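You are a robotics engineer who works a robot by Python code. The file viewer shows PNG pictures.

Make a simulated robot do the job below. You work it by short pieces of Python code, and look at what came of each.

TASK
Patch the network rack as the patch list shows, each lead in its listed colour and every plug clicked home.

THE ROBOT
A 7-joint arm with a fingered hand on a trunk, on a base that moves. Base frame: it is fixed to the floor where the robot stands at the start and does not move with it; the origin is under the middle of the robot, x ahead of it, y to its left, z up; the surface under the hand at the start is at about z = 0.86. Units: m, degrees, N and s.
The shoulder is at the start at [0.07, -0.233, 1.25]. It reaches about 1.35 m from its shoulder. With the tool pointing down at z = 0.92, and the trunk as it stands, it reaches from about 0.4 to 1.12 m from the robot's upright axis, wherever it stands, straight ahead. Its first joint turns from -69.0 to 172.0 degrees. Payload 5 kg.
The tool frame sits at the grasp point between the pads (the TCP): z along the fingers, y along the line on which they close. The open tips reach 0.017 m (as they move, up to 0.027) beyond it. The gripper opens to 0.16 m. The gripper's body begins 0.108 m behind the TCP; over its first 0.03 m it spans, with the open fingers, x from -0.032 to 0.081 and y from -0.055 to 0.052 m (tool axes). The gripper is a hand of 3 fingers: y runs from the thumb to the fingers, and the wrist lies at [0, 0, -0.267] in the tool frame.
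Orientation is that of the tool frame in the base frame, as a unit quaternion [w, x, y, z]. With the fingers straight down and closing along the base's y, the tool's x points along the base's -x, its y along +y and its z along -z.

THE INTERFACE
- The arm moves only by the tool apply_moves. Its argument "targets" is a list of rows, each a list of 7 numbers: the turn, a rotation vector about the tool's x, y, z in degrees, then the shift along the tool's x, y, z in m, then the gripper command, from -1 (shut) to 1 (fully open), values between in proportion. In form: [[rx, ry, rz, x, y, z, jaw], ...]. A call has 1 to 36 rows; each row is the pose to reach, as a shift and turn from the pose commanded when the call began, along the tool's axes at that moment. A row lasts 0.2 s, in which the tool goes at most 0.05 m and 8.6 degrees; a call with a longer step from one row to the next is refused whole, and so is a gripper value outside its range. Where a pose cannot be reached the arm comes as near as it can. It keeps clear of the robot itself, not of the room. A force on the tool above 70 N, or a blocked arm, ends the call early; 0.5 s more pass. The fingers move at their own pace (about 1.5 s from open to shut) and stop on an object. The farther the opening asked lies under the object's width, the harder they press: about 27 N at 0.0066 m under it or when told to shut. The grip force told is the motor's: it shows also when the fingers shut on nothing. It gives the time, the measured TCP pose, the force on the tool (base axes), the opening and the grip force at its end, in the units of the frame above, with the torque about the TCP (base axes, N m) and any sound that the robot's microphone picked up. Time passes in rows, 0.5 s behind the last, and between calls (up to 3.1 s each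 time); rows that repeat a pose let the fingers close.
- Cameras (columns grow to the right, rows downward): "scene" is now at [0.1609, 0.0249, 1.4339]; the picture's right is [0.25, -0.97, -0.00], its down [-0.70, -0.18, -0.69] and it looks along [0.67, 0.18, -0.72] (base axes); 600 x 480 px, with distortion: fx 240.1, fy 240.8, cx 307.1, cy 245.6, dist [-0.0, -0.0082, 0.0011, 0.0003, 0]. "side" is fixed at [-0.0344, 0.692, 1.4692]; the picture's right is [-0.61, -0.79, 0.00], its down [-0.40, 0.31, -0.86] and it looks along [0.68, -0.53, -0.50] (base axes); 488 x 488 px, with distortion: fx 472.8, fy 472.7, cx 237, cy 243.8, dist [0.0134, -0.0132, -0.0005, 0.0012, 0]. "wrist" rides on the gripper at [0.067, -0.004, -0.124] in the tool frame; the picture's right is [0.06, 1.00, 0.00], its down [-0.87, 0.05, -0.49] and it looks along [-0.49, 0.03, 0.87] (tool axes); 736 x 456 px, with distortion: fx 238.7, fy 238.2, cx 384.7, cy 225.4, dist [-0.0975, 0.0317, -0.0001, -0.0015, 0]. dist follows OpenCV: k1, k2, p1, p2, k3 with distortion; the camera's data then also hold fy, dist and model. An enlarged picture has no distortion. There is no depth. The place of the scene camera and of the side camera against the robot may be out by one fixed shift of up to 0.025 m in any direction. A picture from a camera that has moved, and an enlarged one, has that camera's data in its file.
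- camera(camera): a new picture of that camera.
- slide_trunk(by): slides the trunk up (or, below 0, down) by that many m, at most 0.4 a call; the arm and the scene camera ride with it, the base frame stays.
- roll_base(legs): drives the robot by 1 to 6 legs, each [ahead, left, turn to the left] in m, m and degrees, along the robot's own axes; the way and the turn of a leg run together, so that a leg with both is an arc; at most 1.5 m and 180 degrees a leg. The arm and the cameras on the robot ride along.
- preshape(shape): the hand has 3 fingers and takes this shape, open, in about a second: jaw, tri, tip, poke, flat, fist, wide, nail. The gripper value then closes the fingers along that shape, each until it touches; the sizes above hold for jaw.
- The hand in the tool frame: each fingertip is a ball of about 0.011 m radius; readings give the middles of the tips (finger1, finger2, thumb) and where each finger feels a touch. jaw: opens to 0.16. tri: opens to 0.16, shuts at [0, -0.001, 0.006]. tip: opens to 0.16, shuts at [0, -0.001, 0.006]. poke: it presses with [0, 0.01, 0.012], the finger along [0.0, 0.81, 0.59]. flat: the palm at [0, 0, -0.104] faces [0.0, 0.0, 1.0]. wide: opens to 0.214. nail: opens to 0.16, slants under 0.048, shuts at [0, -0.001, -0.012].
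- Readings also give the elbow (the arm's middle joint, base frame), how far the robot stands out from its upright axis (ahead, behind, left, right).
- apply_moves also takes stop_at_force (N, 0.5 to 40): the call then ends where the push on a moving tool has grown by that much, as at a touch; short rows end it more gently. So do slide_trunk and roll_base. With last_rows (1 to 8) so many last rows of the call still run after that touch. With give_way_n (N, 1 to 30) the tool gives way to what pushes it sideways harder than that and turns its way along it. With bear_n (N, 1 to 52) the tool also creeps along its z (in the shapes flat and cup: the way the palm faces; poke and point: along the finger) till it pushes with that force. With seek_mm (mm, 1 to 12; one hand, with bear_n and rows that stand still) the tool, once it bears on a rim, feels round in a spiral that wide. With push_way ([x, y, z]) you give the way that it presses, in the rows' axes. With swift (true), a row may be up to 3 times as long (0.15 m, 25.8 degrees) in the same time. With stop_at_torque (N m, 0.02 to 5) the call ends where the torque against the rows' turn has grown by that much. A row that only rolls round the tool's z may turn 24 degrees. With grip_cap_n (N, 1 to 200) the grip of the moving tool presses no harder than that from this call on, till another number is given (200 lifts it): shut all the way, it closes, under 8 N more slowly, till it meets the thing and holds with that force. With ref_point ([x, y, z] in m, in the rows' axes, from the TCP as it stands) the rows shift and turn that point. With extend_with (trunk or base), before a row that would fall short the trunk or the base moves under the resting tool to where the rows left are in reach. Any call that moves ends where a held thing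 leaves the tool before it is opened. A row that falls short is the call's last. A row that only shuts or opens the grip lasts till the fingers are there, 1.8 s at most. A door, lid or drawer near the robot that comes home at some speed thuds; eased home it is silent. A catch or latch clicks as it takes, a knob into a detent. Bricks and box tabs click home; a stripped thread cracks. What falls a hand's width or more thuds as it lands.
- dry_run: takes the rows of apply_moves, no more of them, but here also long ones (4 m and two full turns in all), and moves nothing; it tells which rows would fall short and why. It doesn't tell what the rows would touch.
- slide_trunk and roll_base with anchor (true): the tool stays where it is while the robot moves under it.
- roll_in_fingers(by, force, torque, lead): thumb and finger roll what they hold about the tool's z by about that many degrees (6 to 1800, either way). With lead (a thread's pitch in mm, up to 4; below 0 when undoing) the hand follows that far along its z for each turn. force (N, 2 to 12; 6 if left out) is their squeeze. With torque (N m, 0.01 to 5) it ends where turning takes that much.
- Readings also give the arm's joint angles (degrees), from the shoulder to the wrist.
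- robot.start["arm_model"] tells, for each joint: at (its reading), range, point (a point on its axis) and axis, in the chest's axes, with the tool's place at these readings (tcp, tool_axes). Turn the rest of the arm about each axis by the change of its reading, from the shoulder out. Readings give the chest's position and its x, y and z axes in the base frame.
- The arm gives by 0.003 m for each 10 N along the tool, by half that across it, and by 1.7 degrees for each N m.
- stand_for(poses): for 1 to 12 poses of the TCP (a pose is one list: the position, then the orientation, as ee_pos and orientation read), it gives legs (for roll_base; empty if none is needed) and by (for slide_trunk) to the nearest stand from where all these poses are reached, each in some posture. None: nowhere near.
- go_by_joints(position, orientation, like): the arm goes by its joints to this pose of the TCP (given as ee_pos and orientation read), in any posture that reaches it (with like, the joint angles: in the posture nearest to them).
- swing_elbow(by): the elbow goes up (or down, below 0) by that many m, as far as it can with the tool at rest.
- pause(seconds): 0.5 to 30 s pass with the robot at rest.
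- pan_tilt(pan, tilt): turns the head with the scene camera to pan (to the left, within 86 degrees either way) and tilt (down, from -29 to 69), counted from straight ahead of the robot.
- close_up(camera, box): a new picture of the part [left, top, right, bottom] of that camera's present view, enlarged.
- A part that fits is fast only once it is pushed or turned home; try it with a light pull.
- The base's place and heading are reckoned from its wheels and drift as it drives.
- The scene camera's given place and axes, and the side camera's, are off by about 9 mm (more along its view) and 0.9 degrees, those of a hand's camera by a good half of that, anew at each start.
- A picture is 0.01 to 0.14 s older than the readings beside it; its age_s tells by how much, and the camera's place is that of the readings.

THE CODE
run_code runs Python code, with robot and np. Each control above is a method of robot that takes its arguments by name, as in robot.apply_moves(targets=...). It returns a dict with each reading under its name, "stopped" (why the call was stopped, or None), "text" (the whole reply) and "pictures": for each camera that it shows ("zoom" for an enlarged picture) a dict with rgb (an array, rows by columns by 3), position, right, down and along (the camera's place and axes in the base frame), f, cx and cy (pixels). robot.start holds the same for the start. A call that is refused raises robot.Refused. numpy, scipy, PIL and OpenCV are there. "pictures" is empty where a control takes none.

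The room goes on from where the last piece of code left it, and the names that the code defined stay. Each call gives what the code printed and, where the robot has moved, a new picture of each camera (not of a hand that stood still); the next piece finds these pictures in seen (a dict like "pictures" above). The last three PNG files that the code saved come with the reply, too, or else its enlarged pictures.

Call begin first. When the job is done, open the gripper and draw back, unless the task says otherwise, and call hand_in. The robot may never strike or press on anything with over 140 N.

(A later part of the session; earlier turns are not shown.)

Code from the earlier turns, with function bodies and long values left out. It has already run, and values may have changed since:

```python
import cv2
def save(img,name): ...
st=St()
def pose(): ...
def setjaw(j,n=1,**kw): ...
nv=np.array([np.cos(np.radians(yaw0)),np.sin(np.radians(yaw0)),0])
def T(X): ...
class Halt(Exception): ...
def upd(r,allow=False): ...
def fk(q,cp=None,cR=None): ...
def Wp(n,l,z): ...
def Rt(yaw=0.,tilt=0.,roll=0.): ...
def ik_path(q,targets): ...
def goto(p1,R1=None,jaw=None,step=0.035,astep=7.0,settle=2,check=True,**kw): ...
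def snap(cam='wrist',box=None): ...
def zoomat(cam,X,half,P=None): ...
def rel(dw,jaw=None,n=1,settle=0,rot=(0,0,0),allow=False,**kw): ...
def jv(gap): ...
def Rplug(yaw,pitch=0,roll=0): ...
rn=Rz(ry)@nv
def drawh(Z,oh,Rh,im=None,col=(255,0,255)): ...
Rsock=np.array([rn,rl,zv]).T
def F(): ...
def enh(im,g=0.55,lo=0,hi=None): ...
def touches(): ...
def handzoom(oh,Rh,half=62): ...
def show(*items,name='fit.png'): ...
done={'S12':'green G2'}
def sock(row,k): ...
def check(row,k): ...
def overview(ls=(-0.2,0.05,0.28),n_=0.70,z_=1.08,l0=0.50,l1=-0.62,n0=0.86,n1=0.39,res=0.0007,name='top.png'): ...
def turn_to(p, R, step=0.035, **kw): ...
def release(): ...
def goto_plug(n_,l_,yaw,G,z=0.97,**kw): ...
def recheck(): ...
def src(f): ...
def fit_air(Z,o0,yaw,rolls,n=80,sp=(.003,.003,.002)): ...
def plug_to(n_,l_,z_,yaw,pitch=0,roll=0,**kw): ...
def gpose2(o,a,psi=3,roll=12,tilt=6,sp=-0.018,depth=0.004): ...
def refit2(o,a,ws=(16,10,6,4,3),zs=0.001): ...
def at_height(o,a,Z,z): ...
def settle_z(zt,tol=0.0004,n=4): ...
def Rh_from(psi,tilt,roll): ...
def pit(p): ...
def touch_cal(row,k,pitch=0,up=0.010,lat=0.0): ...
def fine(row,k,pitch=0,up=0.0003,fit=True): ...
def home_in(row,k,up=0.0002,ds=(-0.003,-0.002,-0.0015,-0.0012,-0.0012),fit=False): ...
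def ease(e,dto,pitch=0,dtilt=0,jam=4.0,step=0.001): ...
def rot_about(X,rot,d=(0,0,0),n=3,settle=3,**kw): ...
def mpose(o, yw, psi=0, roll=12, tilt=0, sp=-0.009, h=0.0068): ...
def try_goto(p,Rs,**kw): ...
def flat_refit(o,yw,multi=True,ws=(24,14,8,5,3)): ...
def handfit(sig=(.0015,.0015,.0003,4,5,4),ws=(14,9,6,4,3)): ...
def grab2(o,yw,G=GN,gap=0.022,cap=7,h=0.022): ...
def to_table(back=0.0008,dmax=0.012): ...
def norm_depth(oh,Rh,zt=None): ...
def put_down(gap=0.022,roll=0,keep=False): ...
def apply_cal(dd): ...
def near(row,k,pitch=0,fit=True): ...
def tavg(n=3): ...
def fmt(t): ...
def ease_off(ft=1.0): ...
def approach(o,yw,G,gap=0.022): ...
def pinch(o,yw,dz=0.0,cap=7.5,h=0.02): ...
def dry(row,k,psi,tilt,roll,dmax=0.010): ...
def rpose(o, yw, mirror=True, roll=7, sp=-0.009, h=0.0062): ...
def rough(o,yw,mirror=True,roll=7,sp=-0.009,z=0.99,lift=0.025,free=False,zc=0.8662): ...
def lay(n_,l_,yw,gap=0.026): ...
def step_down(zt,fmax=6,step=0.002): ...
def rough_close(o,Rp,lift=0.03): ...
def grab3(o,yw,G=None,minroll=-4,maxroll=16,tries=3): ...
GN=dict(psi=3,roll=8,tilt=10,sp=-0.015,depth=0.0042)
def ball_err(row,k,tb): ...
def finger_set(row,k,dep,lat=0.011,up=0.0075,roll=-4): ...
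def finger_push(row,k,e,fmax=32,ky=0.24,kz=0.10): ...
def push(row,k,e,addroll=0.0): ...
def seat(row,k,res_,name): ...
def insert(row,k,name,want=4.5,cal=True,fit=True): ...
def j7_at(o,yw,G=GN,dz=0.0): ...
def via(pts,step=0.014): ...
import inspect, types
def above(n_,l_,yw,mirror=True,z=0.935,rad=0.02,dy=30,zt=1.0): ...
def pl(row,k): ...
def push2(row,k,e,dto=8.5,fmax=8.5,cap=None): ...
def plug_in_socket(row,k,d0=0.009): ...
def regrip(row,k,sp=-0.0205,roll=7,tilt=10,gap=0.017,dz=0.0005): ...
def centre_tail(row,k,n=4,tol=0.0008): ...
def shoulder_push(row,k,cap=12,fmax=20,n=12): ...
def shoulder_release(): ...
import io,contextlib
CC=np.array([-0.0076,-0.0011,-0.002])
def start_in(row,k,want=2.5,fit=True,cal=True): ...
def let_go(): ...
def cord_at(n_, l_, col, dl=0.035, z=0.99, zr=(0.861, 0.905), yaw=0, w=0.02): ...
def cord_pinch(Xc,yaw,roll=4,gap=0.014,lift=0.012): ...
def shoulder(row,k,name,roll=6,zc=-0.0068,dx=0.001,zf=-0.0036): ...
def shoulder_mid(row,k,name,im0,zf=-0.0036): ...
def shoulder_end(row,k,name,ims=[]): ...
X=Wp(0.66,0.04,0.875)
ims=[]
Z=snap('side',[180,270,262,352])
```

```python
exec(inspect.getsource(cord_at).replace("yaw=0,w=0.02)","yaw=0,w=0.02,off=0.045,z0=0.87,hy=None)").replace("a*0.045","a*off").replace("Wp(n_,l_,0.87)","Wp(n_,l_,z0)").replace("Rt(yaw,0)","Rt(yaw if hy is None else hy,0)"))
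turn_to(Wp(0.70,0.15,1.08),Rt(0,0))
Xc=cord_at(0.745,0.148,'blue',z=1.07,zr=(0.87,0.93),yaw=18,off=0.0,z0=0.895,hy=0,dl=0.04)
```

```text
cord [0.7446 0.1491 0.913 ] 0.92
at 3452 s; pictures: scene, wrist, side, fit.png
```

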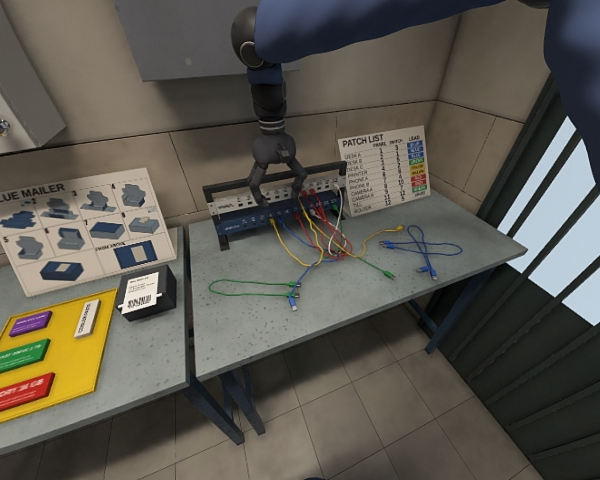

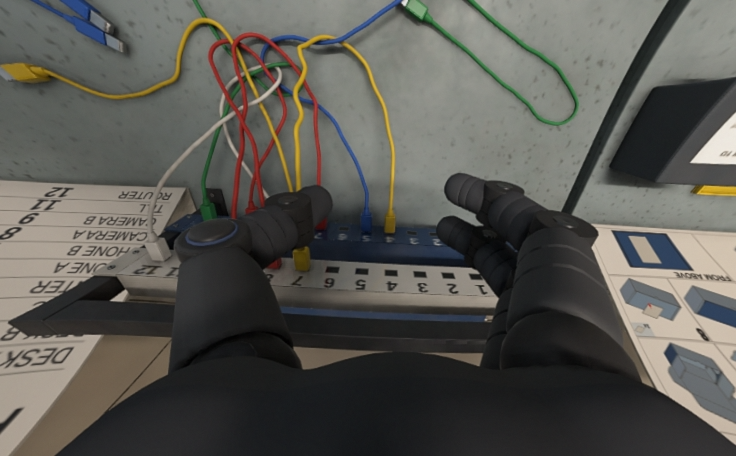

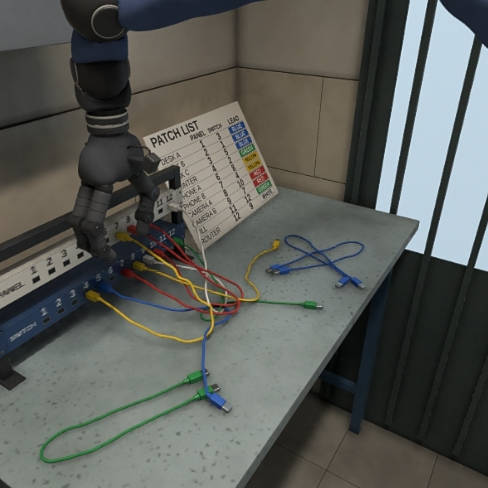

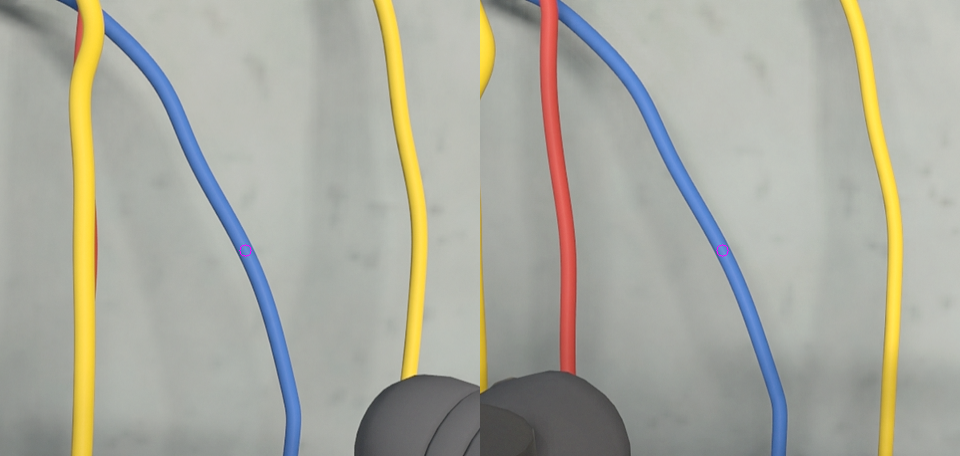

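```python
R=Rt(18,0,3)
goto(Wp(0.72,0.235,1.05),R,jaw=jv(0.018),settle=0,grip_cap_n=5);goto(Wp(0.725,0.235,0.94),R,step=0.02,settle=1)
goto(Wp(0.735,0.146,0.932),R,step=0.01,settle=3,stop_at_force=4);upd(robot.pause(seconds=0.6));print(F())
ima=enh(zoomat('wrist',Wp(0.735,0.145,0.907),75)['rgb'],0.7);show(ima)
```

```text
[0.1 1.  0.1]
at 3461 s; pictures: scene, wrist, side, fit.png
```

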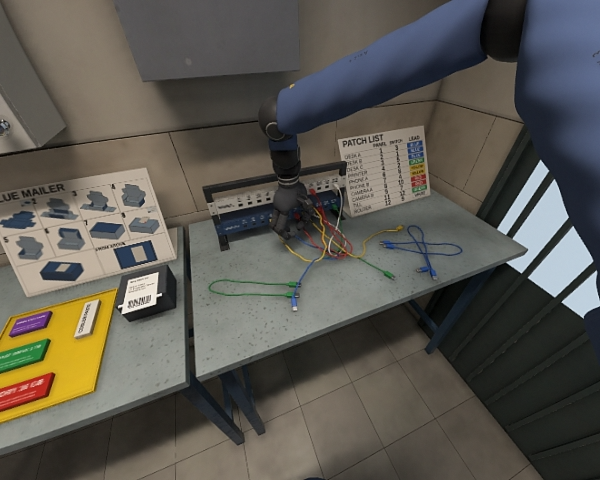

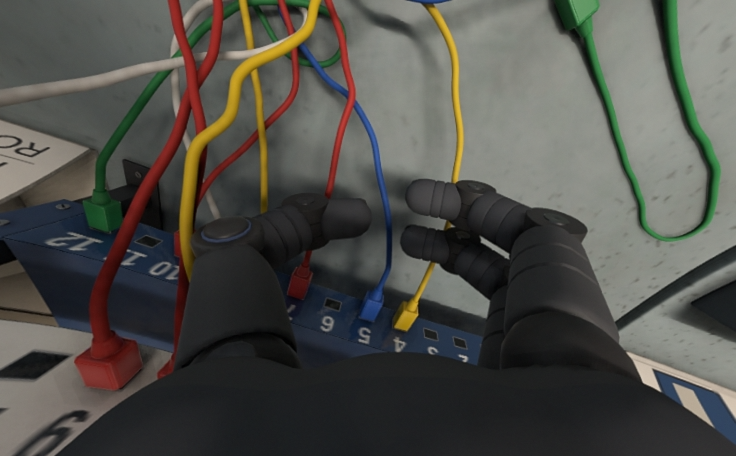

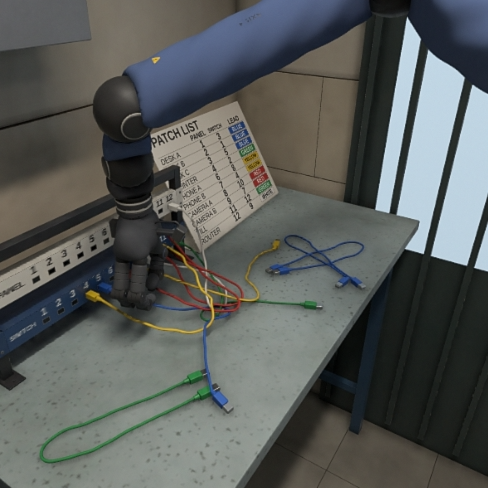

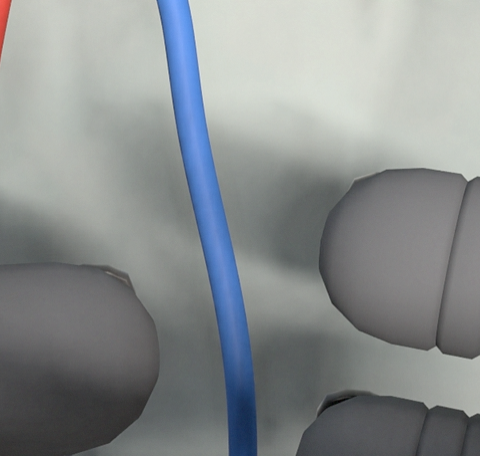

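```python
st.allow=True
goto(Wp(0.735,0.145,0.876),Rt(22,0,3),step=0.006,settle=3,stop_at_force=5);st.allow=False;upd(robot.pause(seconds=0.5));print(T(pose()[0]),F())
ima=enh(zoomat('wrist',Wp(0.735,0.145,0.895),75)['rgb'],0.7)
setjaw(-1,n=1,grip_cap_n=8);upd(robot.pause(seconds=1.5));print(F(),fmt(touches()))
show(ima,enh(zoomat('wrist',Wp(0.735,0.145,0.895),75)['rgb'],0.7))
```

```text
[0.7367 0.1446 0.8774] [ 0.1 -0.1  1.2]
[0.6 0.  1. ] [None, None, None]
at 3468 s; pictures: scene, wrist, side, fit.png
```

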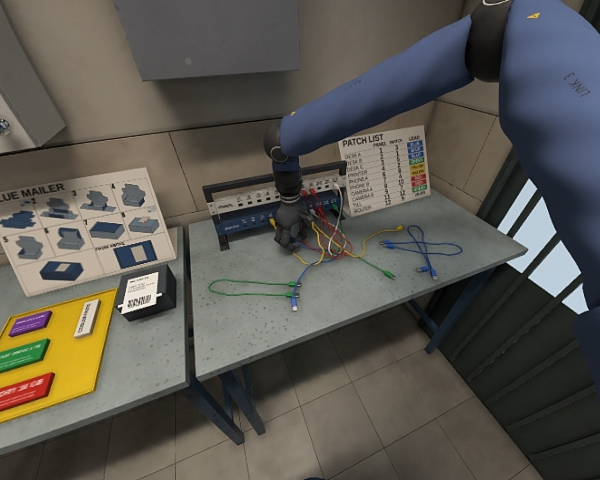

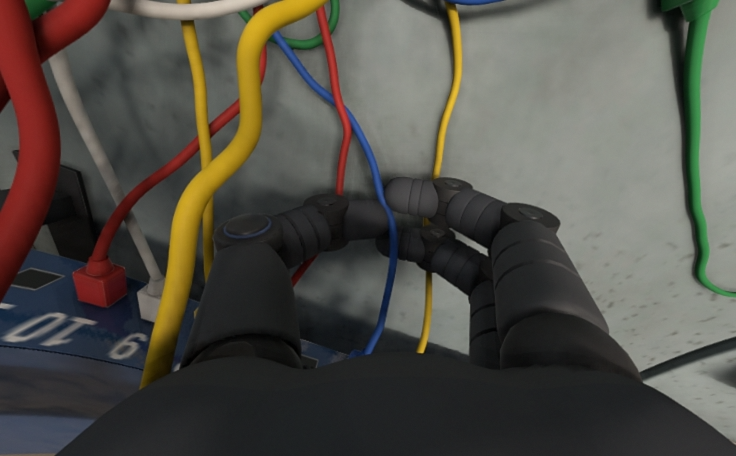

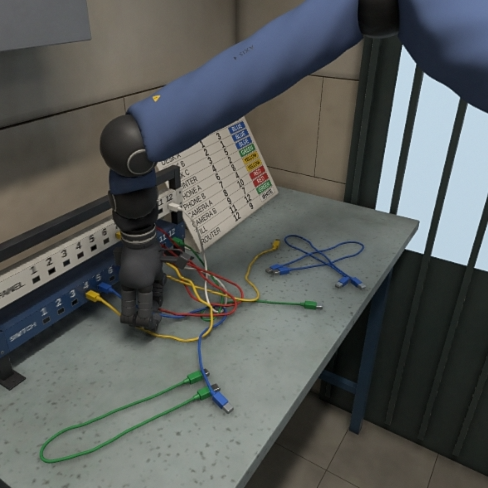

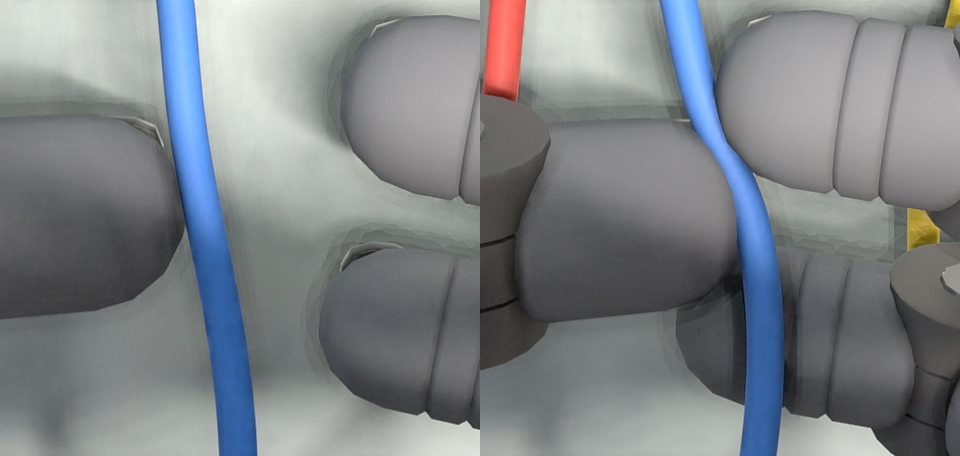

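```python
setjaw(jv(0.016),n=2);upd(robot.pause(seconds=0.5))
st.allow=True;goto(Wp(0.746,0.146,0.869),Rt(22,0,3),step=0.004,settle=3,stop_at_force=5);st.allow=False;upd(robot.pause(seconds=0.5));print(T(pose()[0]),F())
setjaw(-1,n=1,grip_cap_n=8);upd(robot.pause(seconds=1.5));print(F(),fmt(touches()))
ima=enh(zoomat('wrist',Wp(0.745,0.145,0.89),75)['rgb'],0.7)
rel([0,0,0.03],n=5);upd(robot.pause(seconds=0.5))
show(ima,enh(zoomat('wrist',Wp(0.745,0.145,0.92),75)['rgb'],0.7))
```

```text
[0.7445 0.1463 0.8699] [-0.5 -0.4  0.6]
[-0.3 -0.3  1. ] [None, None, None]
at 3477 s; pictures: scene, wrist, side, fit.png
```

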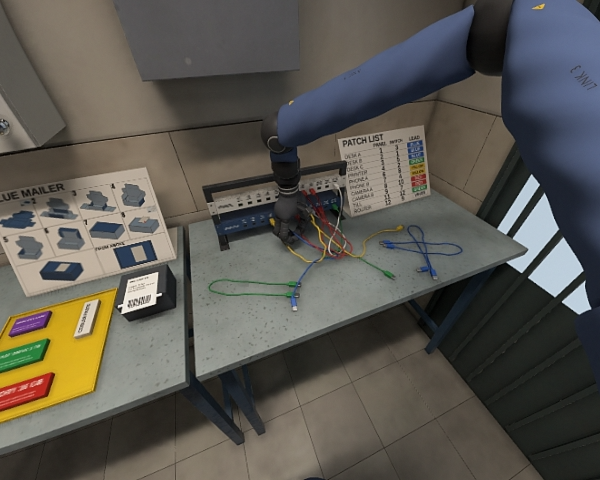

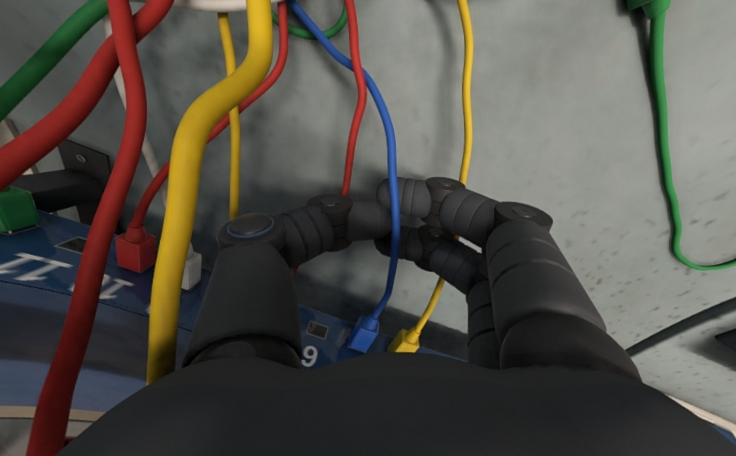

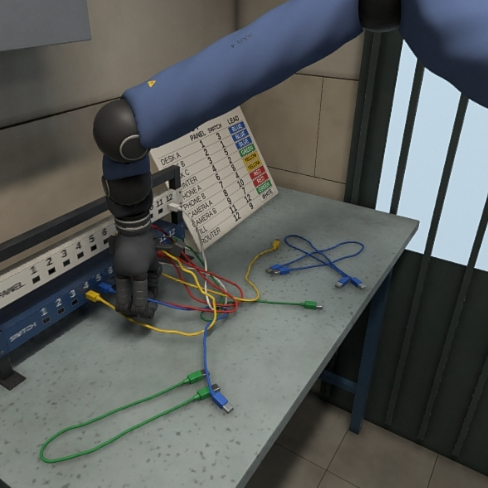

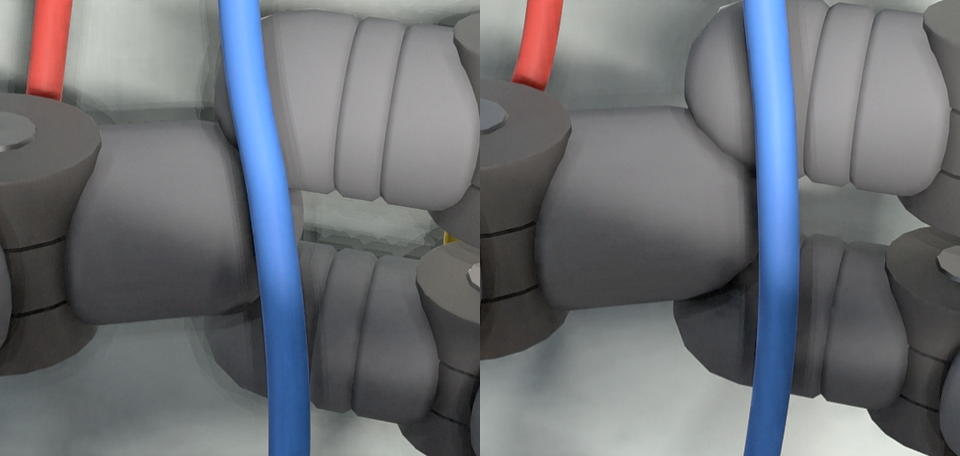

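```python
def pull(pts,fmax=3.5,step=0.01):
    for n_,l_,z_,yw_ in pts:
        st.allow=True;goto(Wp(n_,l_,z_),Rt(yw_,0,0),step=step,settle=2,stop_at_force=fmax);st.allow=False;stp=st.r['stopped'];upd(robot.pause(seconds=0.5));f=F();print(T(pose()[0]).round(3),f)
        if stp or np.linalg.norm(f)>fmax: break
pull([(0.735,0.19,0.925,10),(0.72,0.25,0.925,0),(0.71,0.30,0.92,-5)])
Z=snap('side',[80,240,280,440]);show(enh(Z['rgb'],0.8))
```

```text
[0.736 0.189 0.924] [ 0.3 -0.6 -0.5]
[0.721 0.25  0.924] [ 2.2 -1.9 -1.2]
STOPPED: stopped in row 4: the force on the tool changed by as much as was asked; the commanded pose now lies on the row's line, as far along as the tool got
[0.718 0.259 0.924] [ 1.4 -1.6 -0.8]
at 3489 s; pictures: scene, wrist, side, fit.png
```

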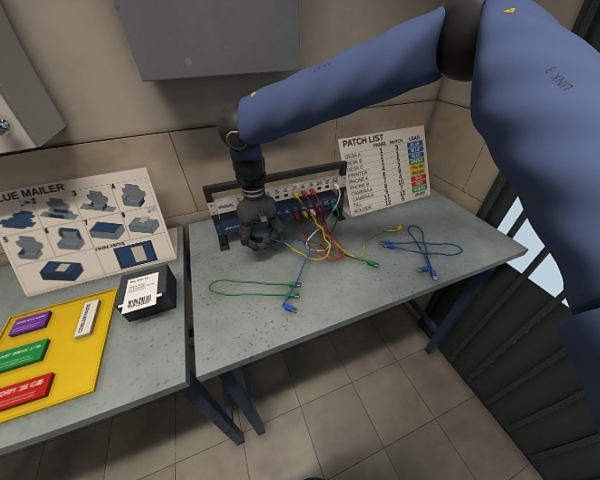

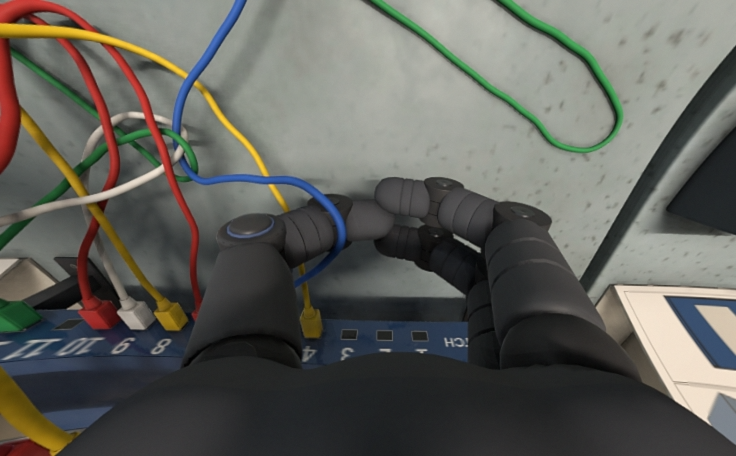

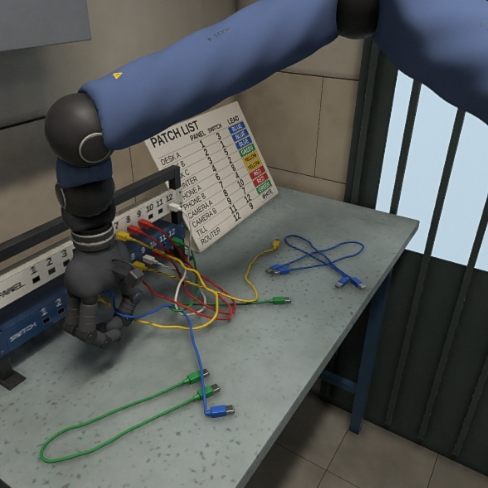

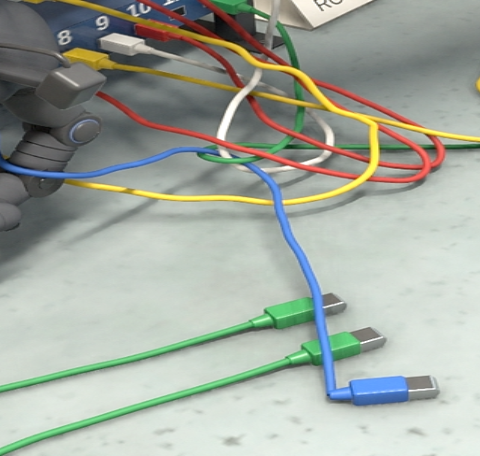

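```python
pull([(0.715,0.27,0.96,0),(0.71,0.295,0.99,0),(0.70,0.32,1.02,0)],fmax=6)
Z=snap('side',[80,240,280,440]);show(enh(Z['rgb'],0.8))
```

```text
STOPPED: stopped in row 3: the force on the tool changed by as much as was asked; the commanded pose now lies on the row's line, as far along as the tool got
[0.716 0.262 0.935] [ 3.5 -3.6 -1.9]
at 3493 s; pictures: scene, wrist, side, fit.png
```

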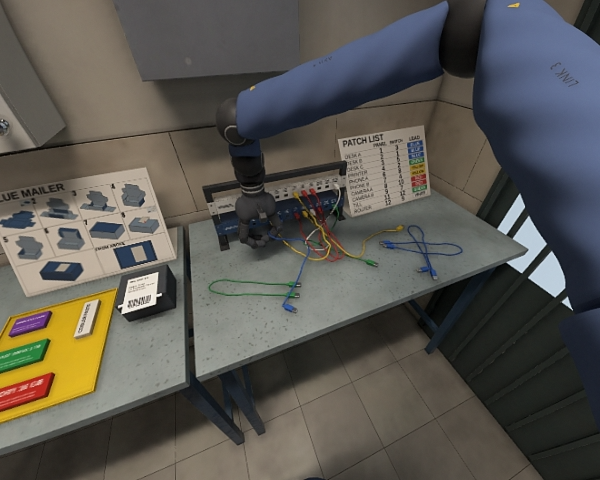

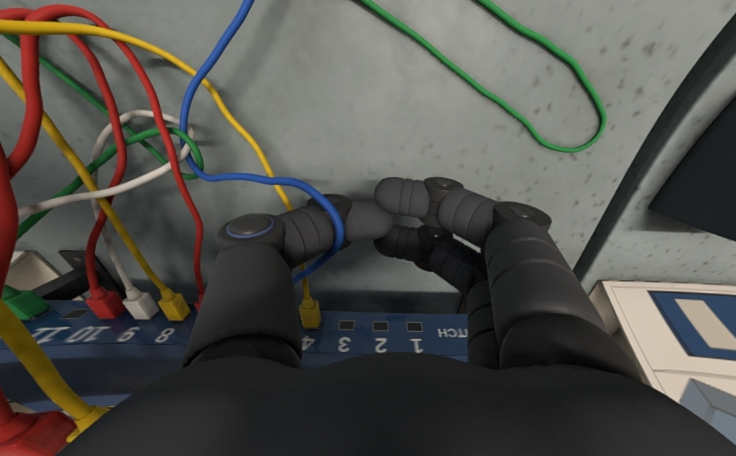

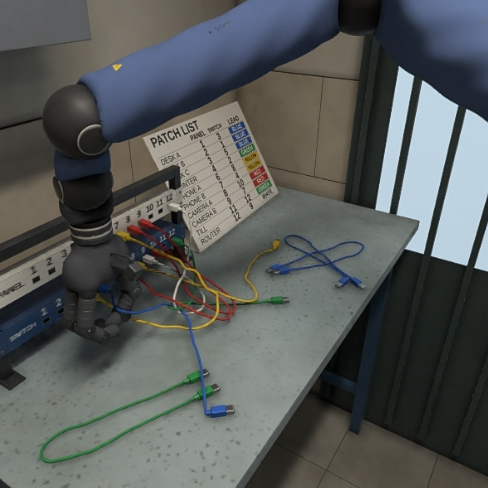

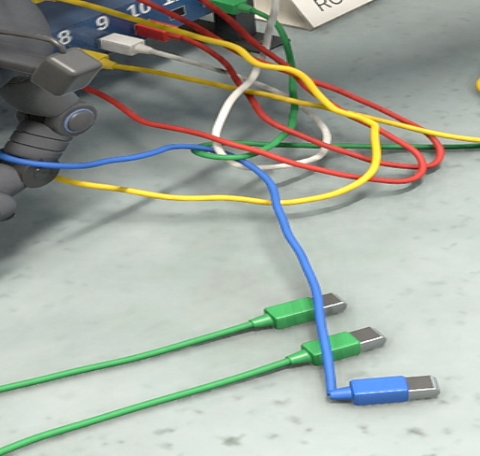

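```python
goto(Wp(0.722,0.235,0.905),Rt(0,0,0),step=0.008,settle=1);goto(Wp(0.72,0.215,0.875),Rt(0,0,0),step=0.008,settle=2);print(F())
setjaw(jv(0.07),n=3);upd(robot.pause(seconds=0.8));print(F())
pull([(0.72,0.21,0.93,0),(0.72,0.22,1.0,0)],fmax=3)
```

```text
[ 0.4 -0.3  0.2]
[-0.6 -1.5  5.2]
[0.718 0.209 0.929] [ 0.3 -0.1  0.2]
[0.719 0.221 1.001] [ 0.1  0.1 -0.1]
at 3509 s; pictures: scene, wrist, side
```

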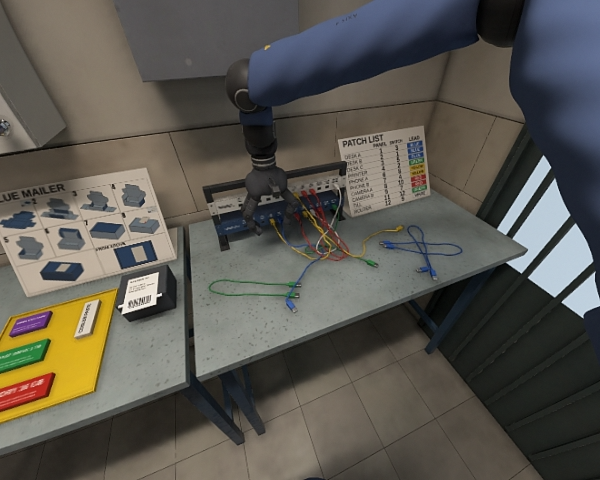

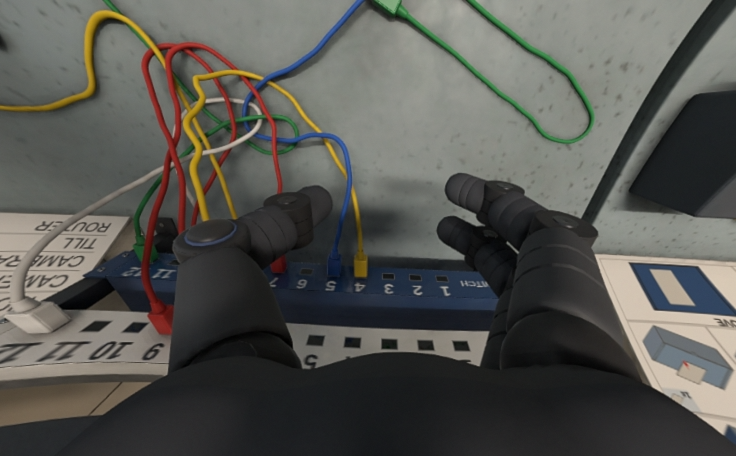

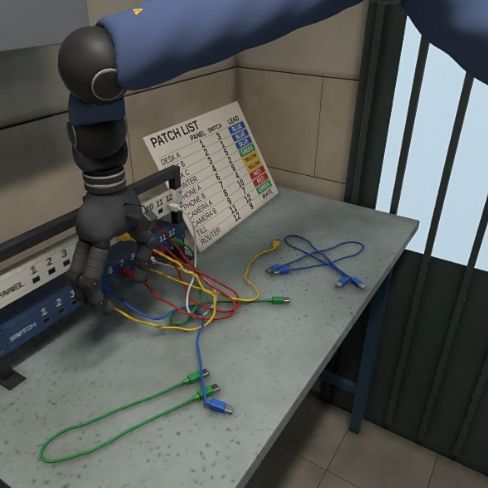

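```python
st.col='blue'
goto(Wp(0.66,0.24,1.03),Rt(0,0),settle=0)
o,yw=above(0.505,0.228,-150,True,z=0.95,zt=1.0,rad=0.03,dy=40)
```

```text
found [0.5018 0.2394 0.866 ] -162 0.59
plug [0.5021 0.2396 0.8656] yaw -160.0 rms 1.02 sc 127 dz -1.0 |
at 3516 s; pictures: scene, wrist, side, fit.png
```

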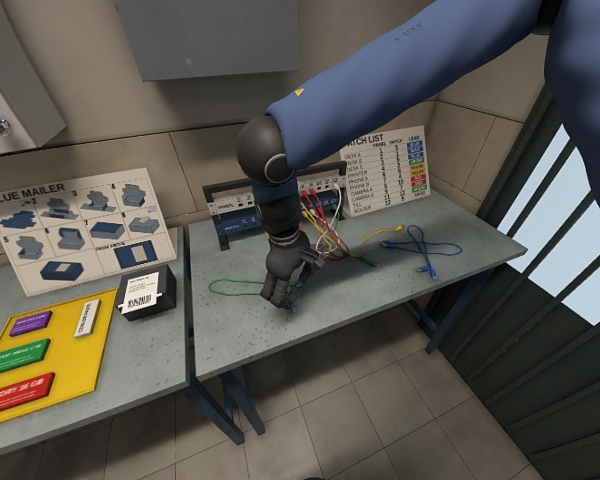

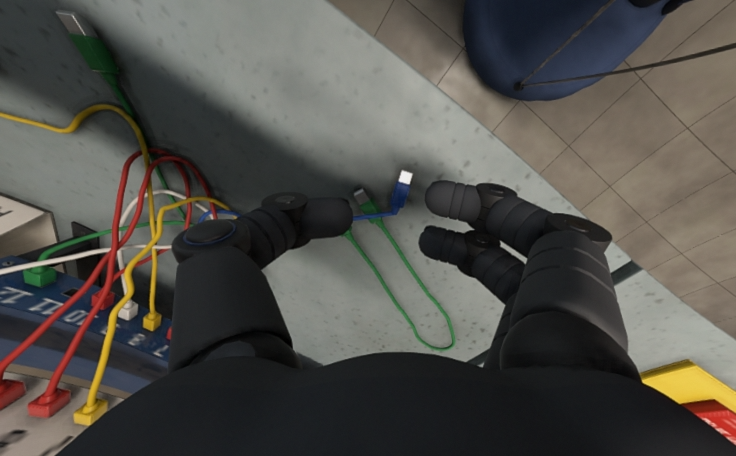

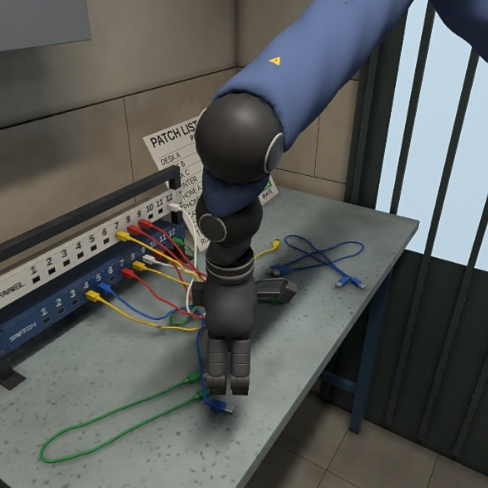

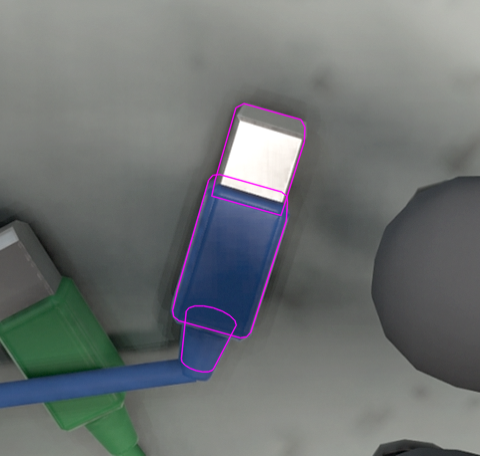

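```python
rough(o,yw,mirror=True,roll=7,lift=0.025)
via([(0.49,0.19,0.905,-175,0),(0.485,0.11,0.90,-165,0),(0.505,0.035,0.89,-148,0)])
Z=snap('side',[150,270,350,470]);show(enh(Z['rgb'],0.8),drawh(handzoom(st.oh,st.Rh),st.oh,st.Rh))
```

```text
plug [0.504  0.2406 0.8653] yaw -162.0 rms 0.72 sc 146 dz -4.3 | plug [0.5053 0.2411 0.8653] yaw -162.1 rms 0.82 sc 159 dz -5.3 | closed z 0.8649 [[14.9, 5.1, -2.8], [-16.0, 5.3, -11.4], [-1.3, -7.4, -8.3]]
lifted 5.2 [[16.2, 5.6, -1.8], [-14.9, 5.3, -10.8], [-1.0, -8.2, -8.1]]
[[16.0, 5.8, -2.3], [-14.5, 5.1, -11.2], [-1.2, -8.5, -9.0]] [ 0.2 -0.  -0.2]
at 3537 s; pictures: scene, wrist, side, fit.png
```

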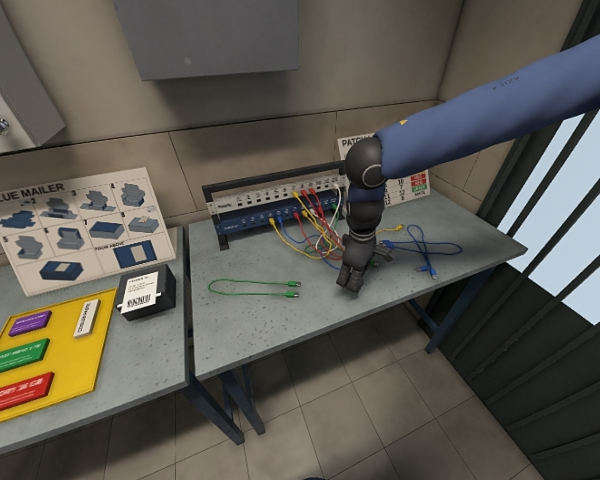

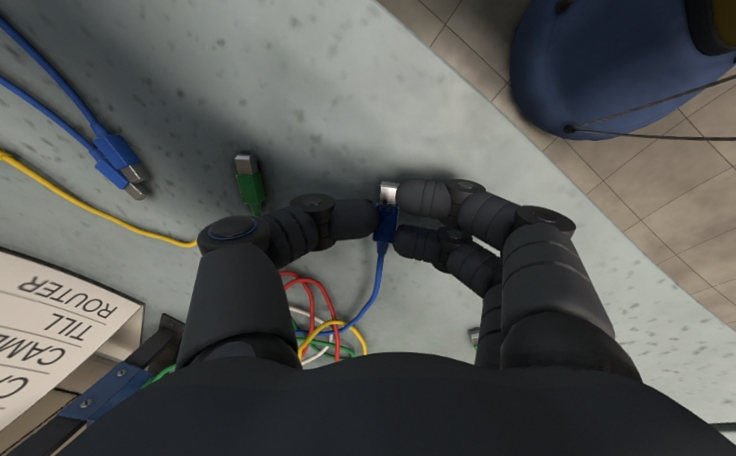

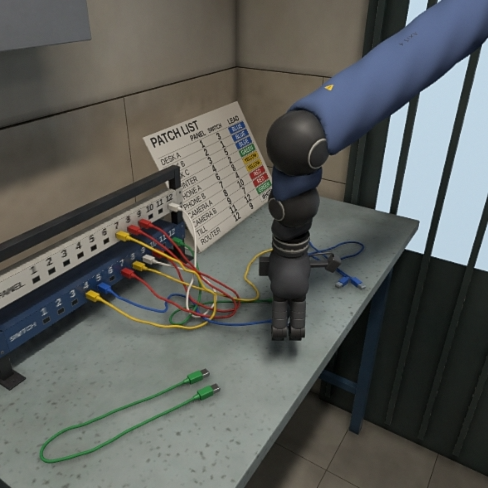

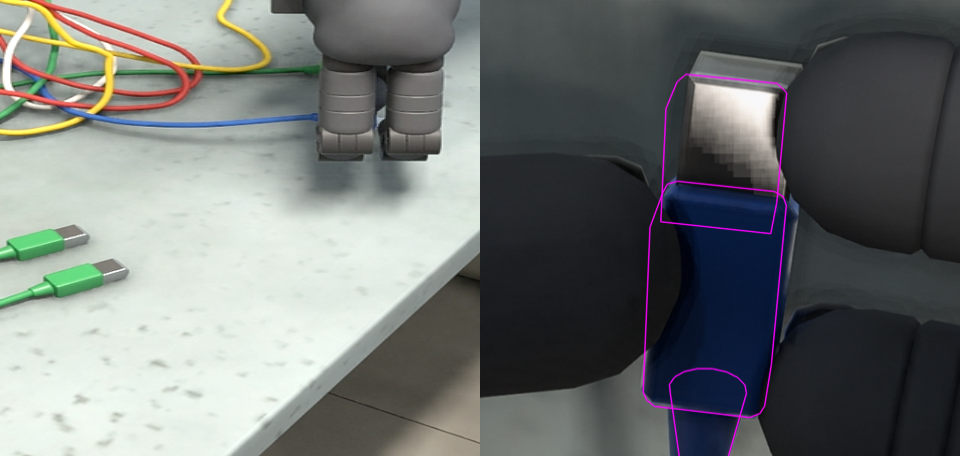

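```python
o,yw=lay(0.527,0.012,-135)
p,R=pose();goto(p+[0,0,0.08],R,settle=0)
o,yw=goto_plug(0.452,-0.203,150,GN,z=1.0,rad=0.012,dy=20)
```

```text
laid [0.5281 0.0084 0.865 ]
found [ 0.4408 -0.1991  0.866 ] 150 0.52
plug [ 0.4428 -0.1985  0.8663] yaw 149.7 rms 0.66 sc 156 dz 0.7 |
at 3556 s; pictures: scene, wrist, side, fit.png
```

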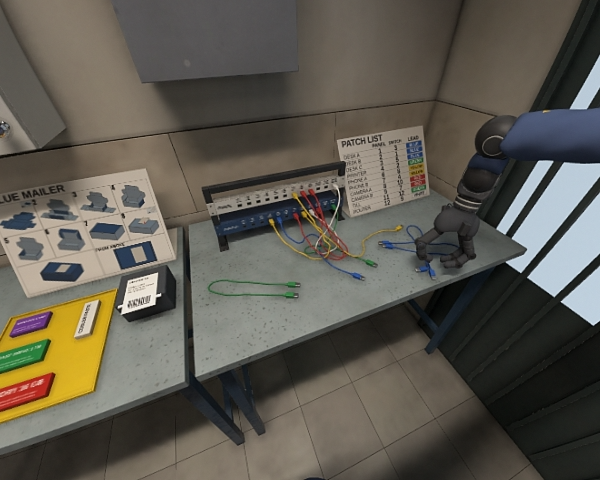

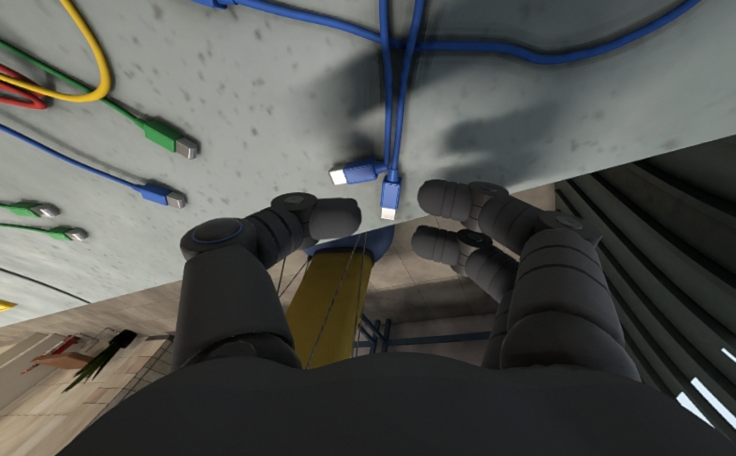

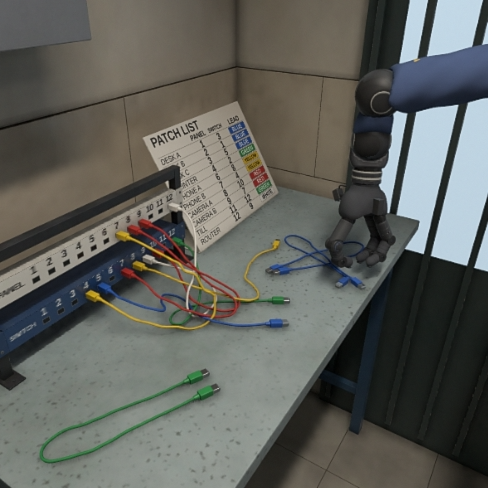

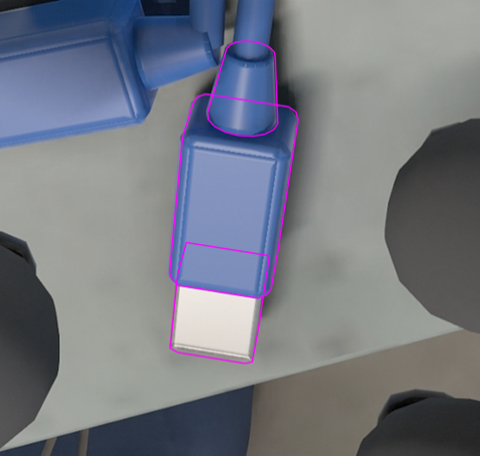

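```python
st.col='blue'
o,yw=above(0.478,-0.188,85,True,z=0.94,zt=0.99,rad=0.012,dy=20)
print(st.r['joint angles'],st.r['elbow'],T(np.array(st.r['elbow'])))
```

```text
found [ 0.4805 -0.1797  0.866 ] 85 0.51
plug [ 0.4811 -0.1806  0.8654] yaw 79.5 rms 0.62 sc 129 dz -1.4 | [125.2, 57.1, -131.7, 113.6, -77.9, 16.7, 131.3] [0.2504, -0.2842, 1.4174] [ 0.1424 -0.351   1.4174]
at 3570 s; pictures: scene, wrist, side, fit.png
```

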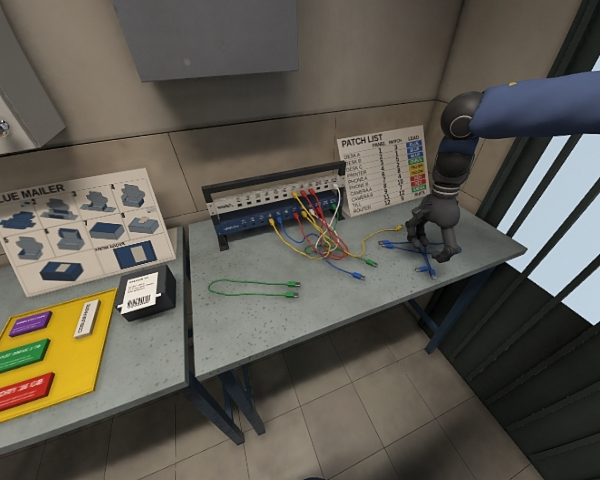

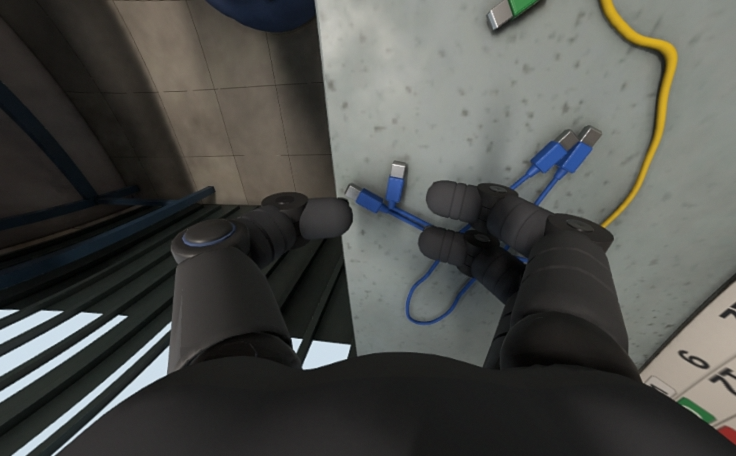

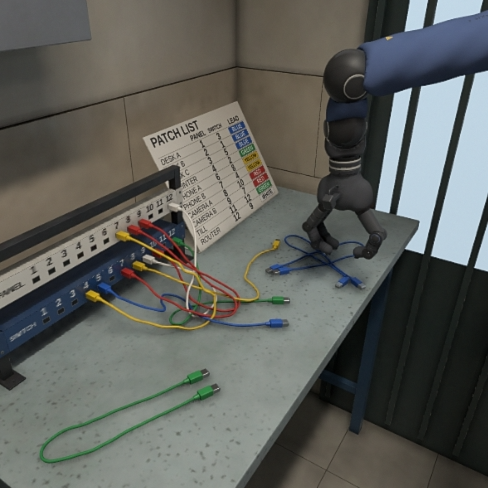

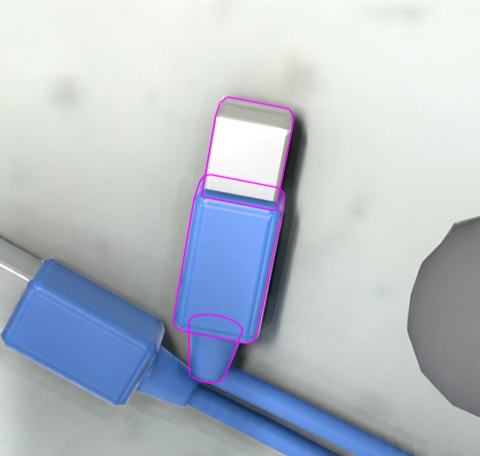

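```python
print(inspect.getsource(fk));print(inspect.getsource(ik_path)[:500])
rough(o,yw,mirror=True,roll=7,lift=0.02)
t=touches()
if any(x is None for x in t): raise Halt('only two touches')
via([(0.49,-0.185,0.94,90,0),(0.53,-0.20,1.02,100,0),(0.58,-0.22,1.08,100,0)])
Z=snap('side',[240,130,420,310]);show(enh(Z['rgb'],0.8),drawh(handzoom(st.oh,st.Rh),st.oh,st.Rh))
```

```text
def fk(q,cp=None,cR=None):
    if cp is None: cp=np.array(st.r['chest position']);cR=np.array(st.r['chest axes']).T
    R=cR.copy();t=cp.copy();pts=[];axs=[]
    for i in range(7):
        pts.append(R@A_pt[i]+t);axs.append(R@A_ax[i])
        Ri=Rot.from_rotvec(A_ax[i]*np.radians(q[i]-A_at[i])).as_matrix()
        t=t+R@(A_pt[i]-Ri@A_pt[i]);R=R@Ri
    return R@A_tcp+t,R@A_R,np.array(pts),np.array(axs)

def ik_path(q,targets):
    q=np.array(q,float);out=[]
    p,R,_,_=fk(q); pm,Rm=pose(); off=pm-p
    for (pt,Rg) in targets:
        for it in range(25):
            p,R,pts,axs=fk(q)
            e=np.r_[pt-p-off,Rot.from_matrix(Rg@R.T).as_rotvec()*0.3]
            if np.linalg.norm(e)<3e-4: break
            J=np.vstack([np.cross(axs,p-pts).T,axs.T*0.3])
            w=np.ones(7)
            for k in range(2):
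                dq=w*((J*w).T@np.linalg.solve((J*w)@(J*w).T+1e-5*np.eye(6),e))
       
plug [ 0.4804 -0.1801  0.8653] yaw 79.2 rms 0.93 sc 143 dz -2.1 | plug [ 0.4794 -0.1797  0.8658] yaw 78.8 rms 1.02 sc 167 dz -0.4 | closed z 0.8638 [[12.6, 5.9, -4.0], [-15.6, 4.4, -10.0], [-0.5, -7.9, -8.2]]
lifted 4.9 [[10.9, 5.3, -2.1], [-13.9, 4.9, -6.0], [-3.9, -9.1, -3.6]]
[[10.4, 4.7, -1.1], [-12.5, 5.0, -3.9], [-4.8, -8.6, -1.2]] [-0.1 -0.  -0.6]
at 3591 s; pictures: scene, wrist, side, fit.png
```

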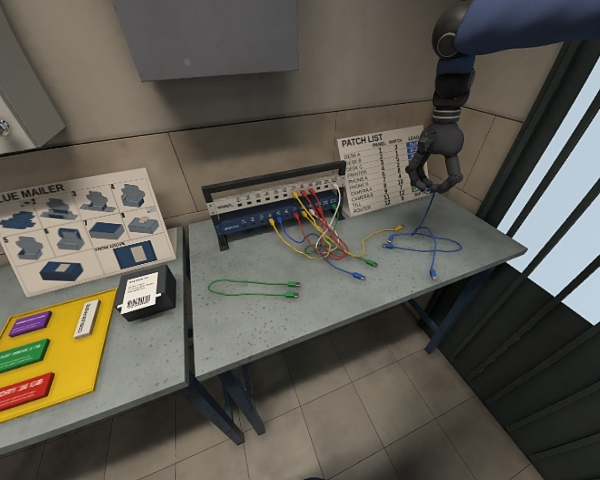

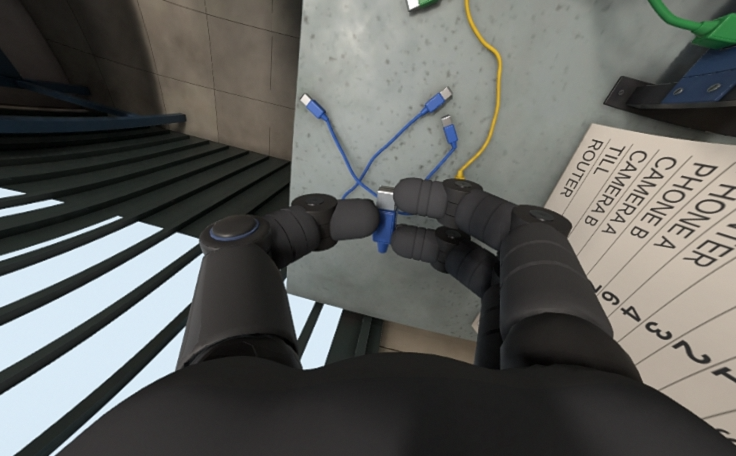

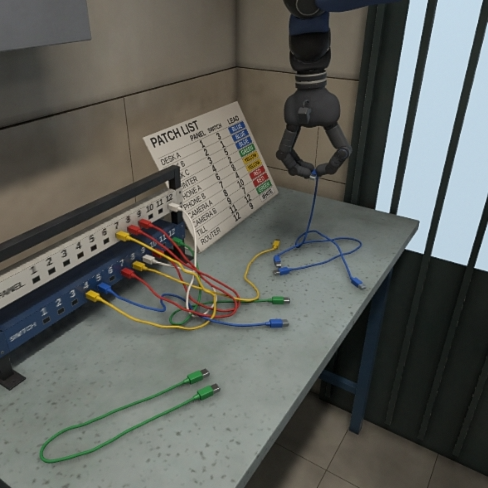

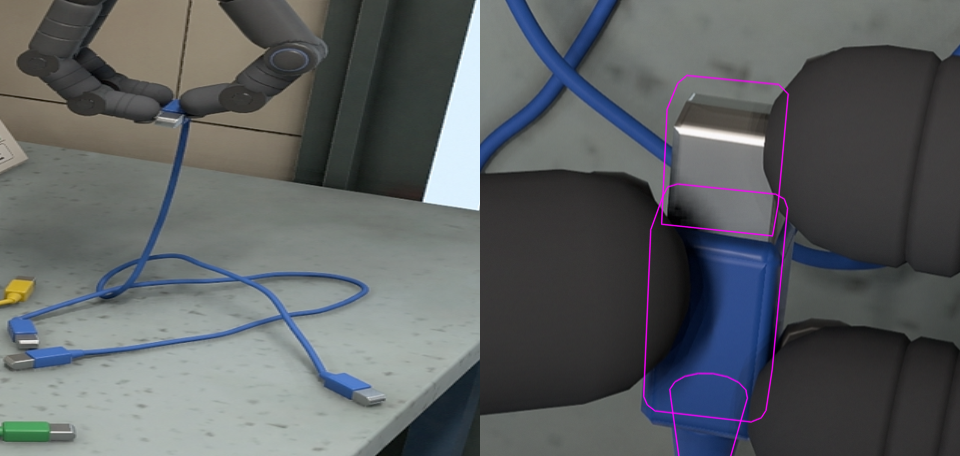

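```python
Z=snap('side',[262,215,375,300]);Z2=snap('scene',[378,205,468,285])
show(cv2.resize(enh(Z['rgb'],0.8),None,fx=1.5,fy=1.5,interpolation=cv2.INTER_CUBIC),cv2.resize(enh(Z2['rgb'],0.8),None,fx=1.3,fy=1.3,interpolation=cv2.INTER_CUBIC))
```

```text
at 3591 s; pictures: fit.png
```

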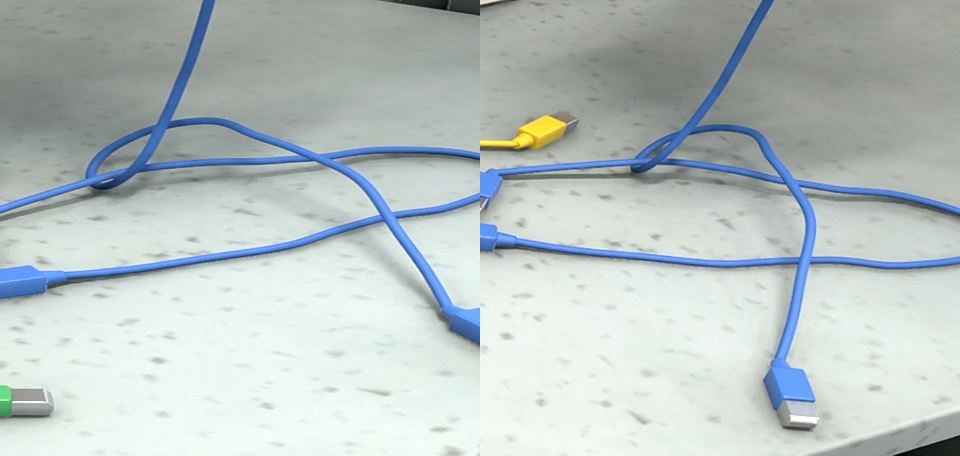

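```python
via([(0.62,-0.15,1.06,90,0),(0.64,-0.08,1.04,85,0)])
Z=snap('side',[220,160,390,330]);Z2=snap('scene',[350,185,470,295])
show(enh(Z['rgb'],0.8),enh(Z2['rgb'],0.8))
```

```text
[[10.8, 3.8, -0.9], [-12.5, 4.9, -4.1], [-4.0, -9.0, -2.0]] [ 0.   0.1 -0.1]
at 3596 s; pictures: scene, wrist, side, fit.png
```

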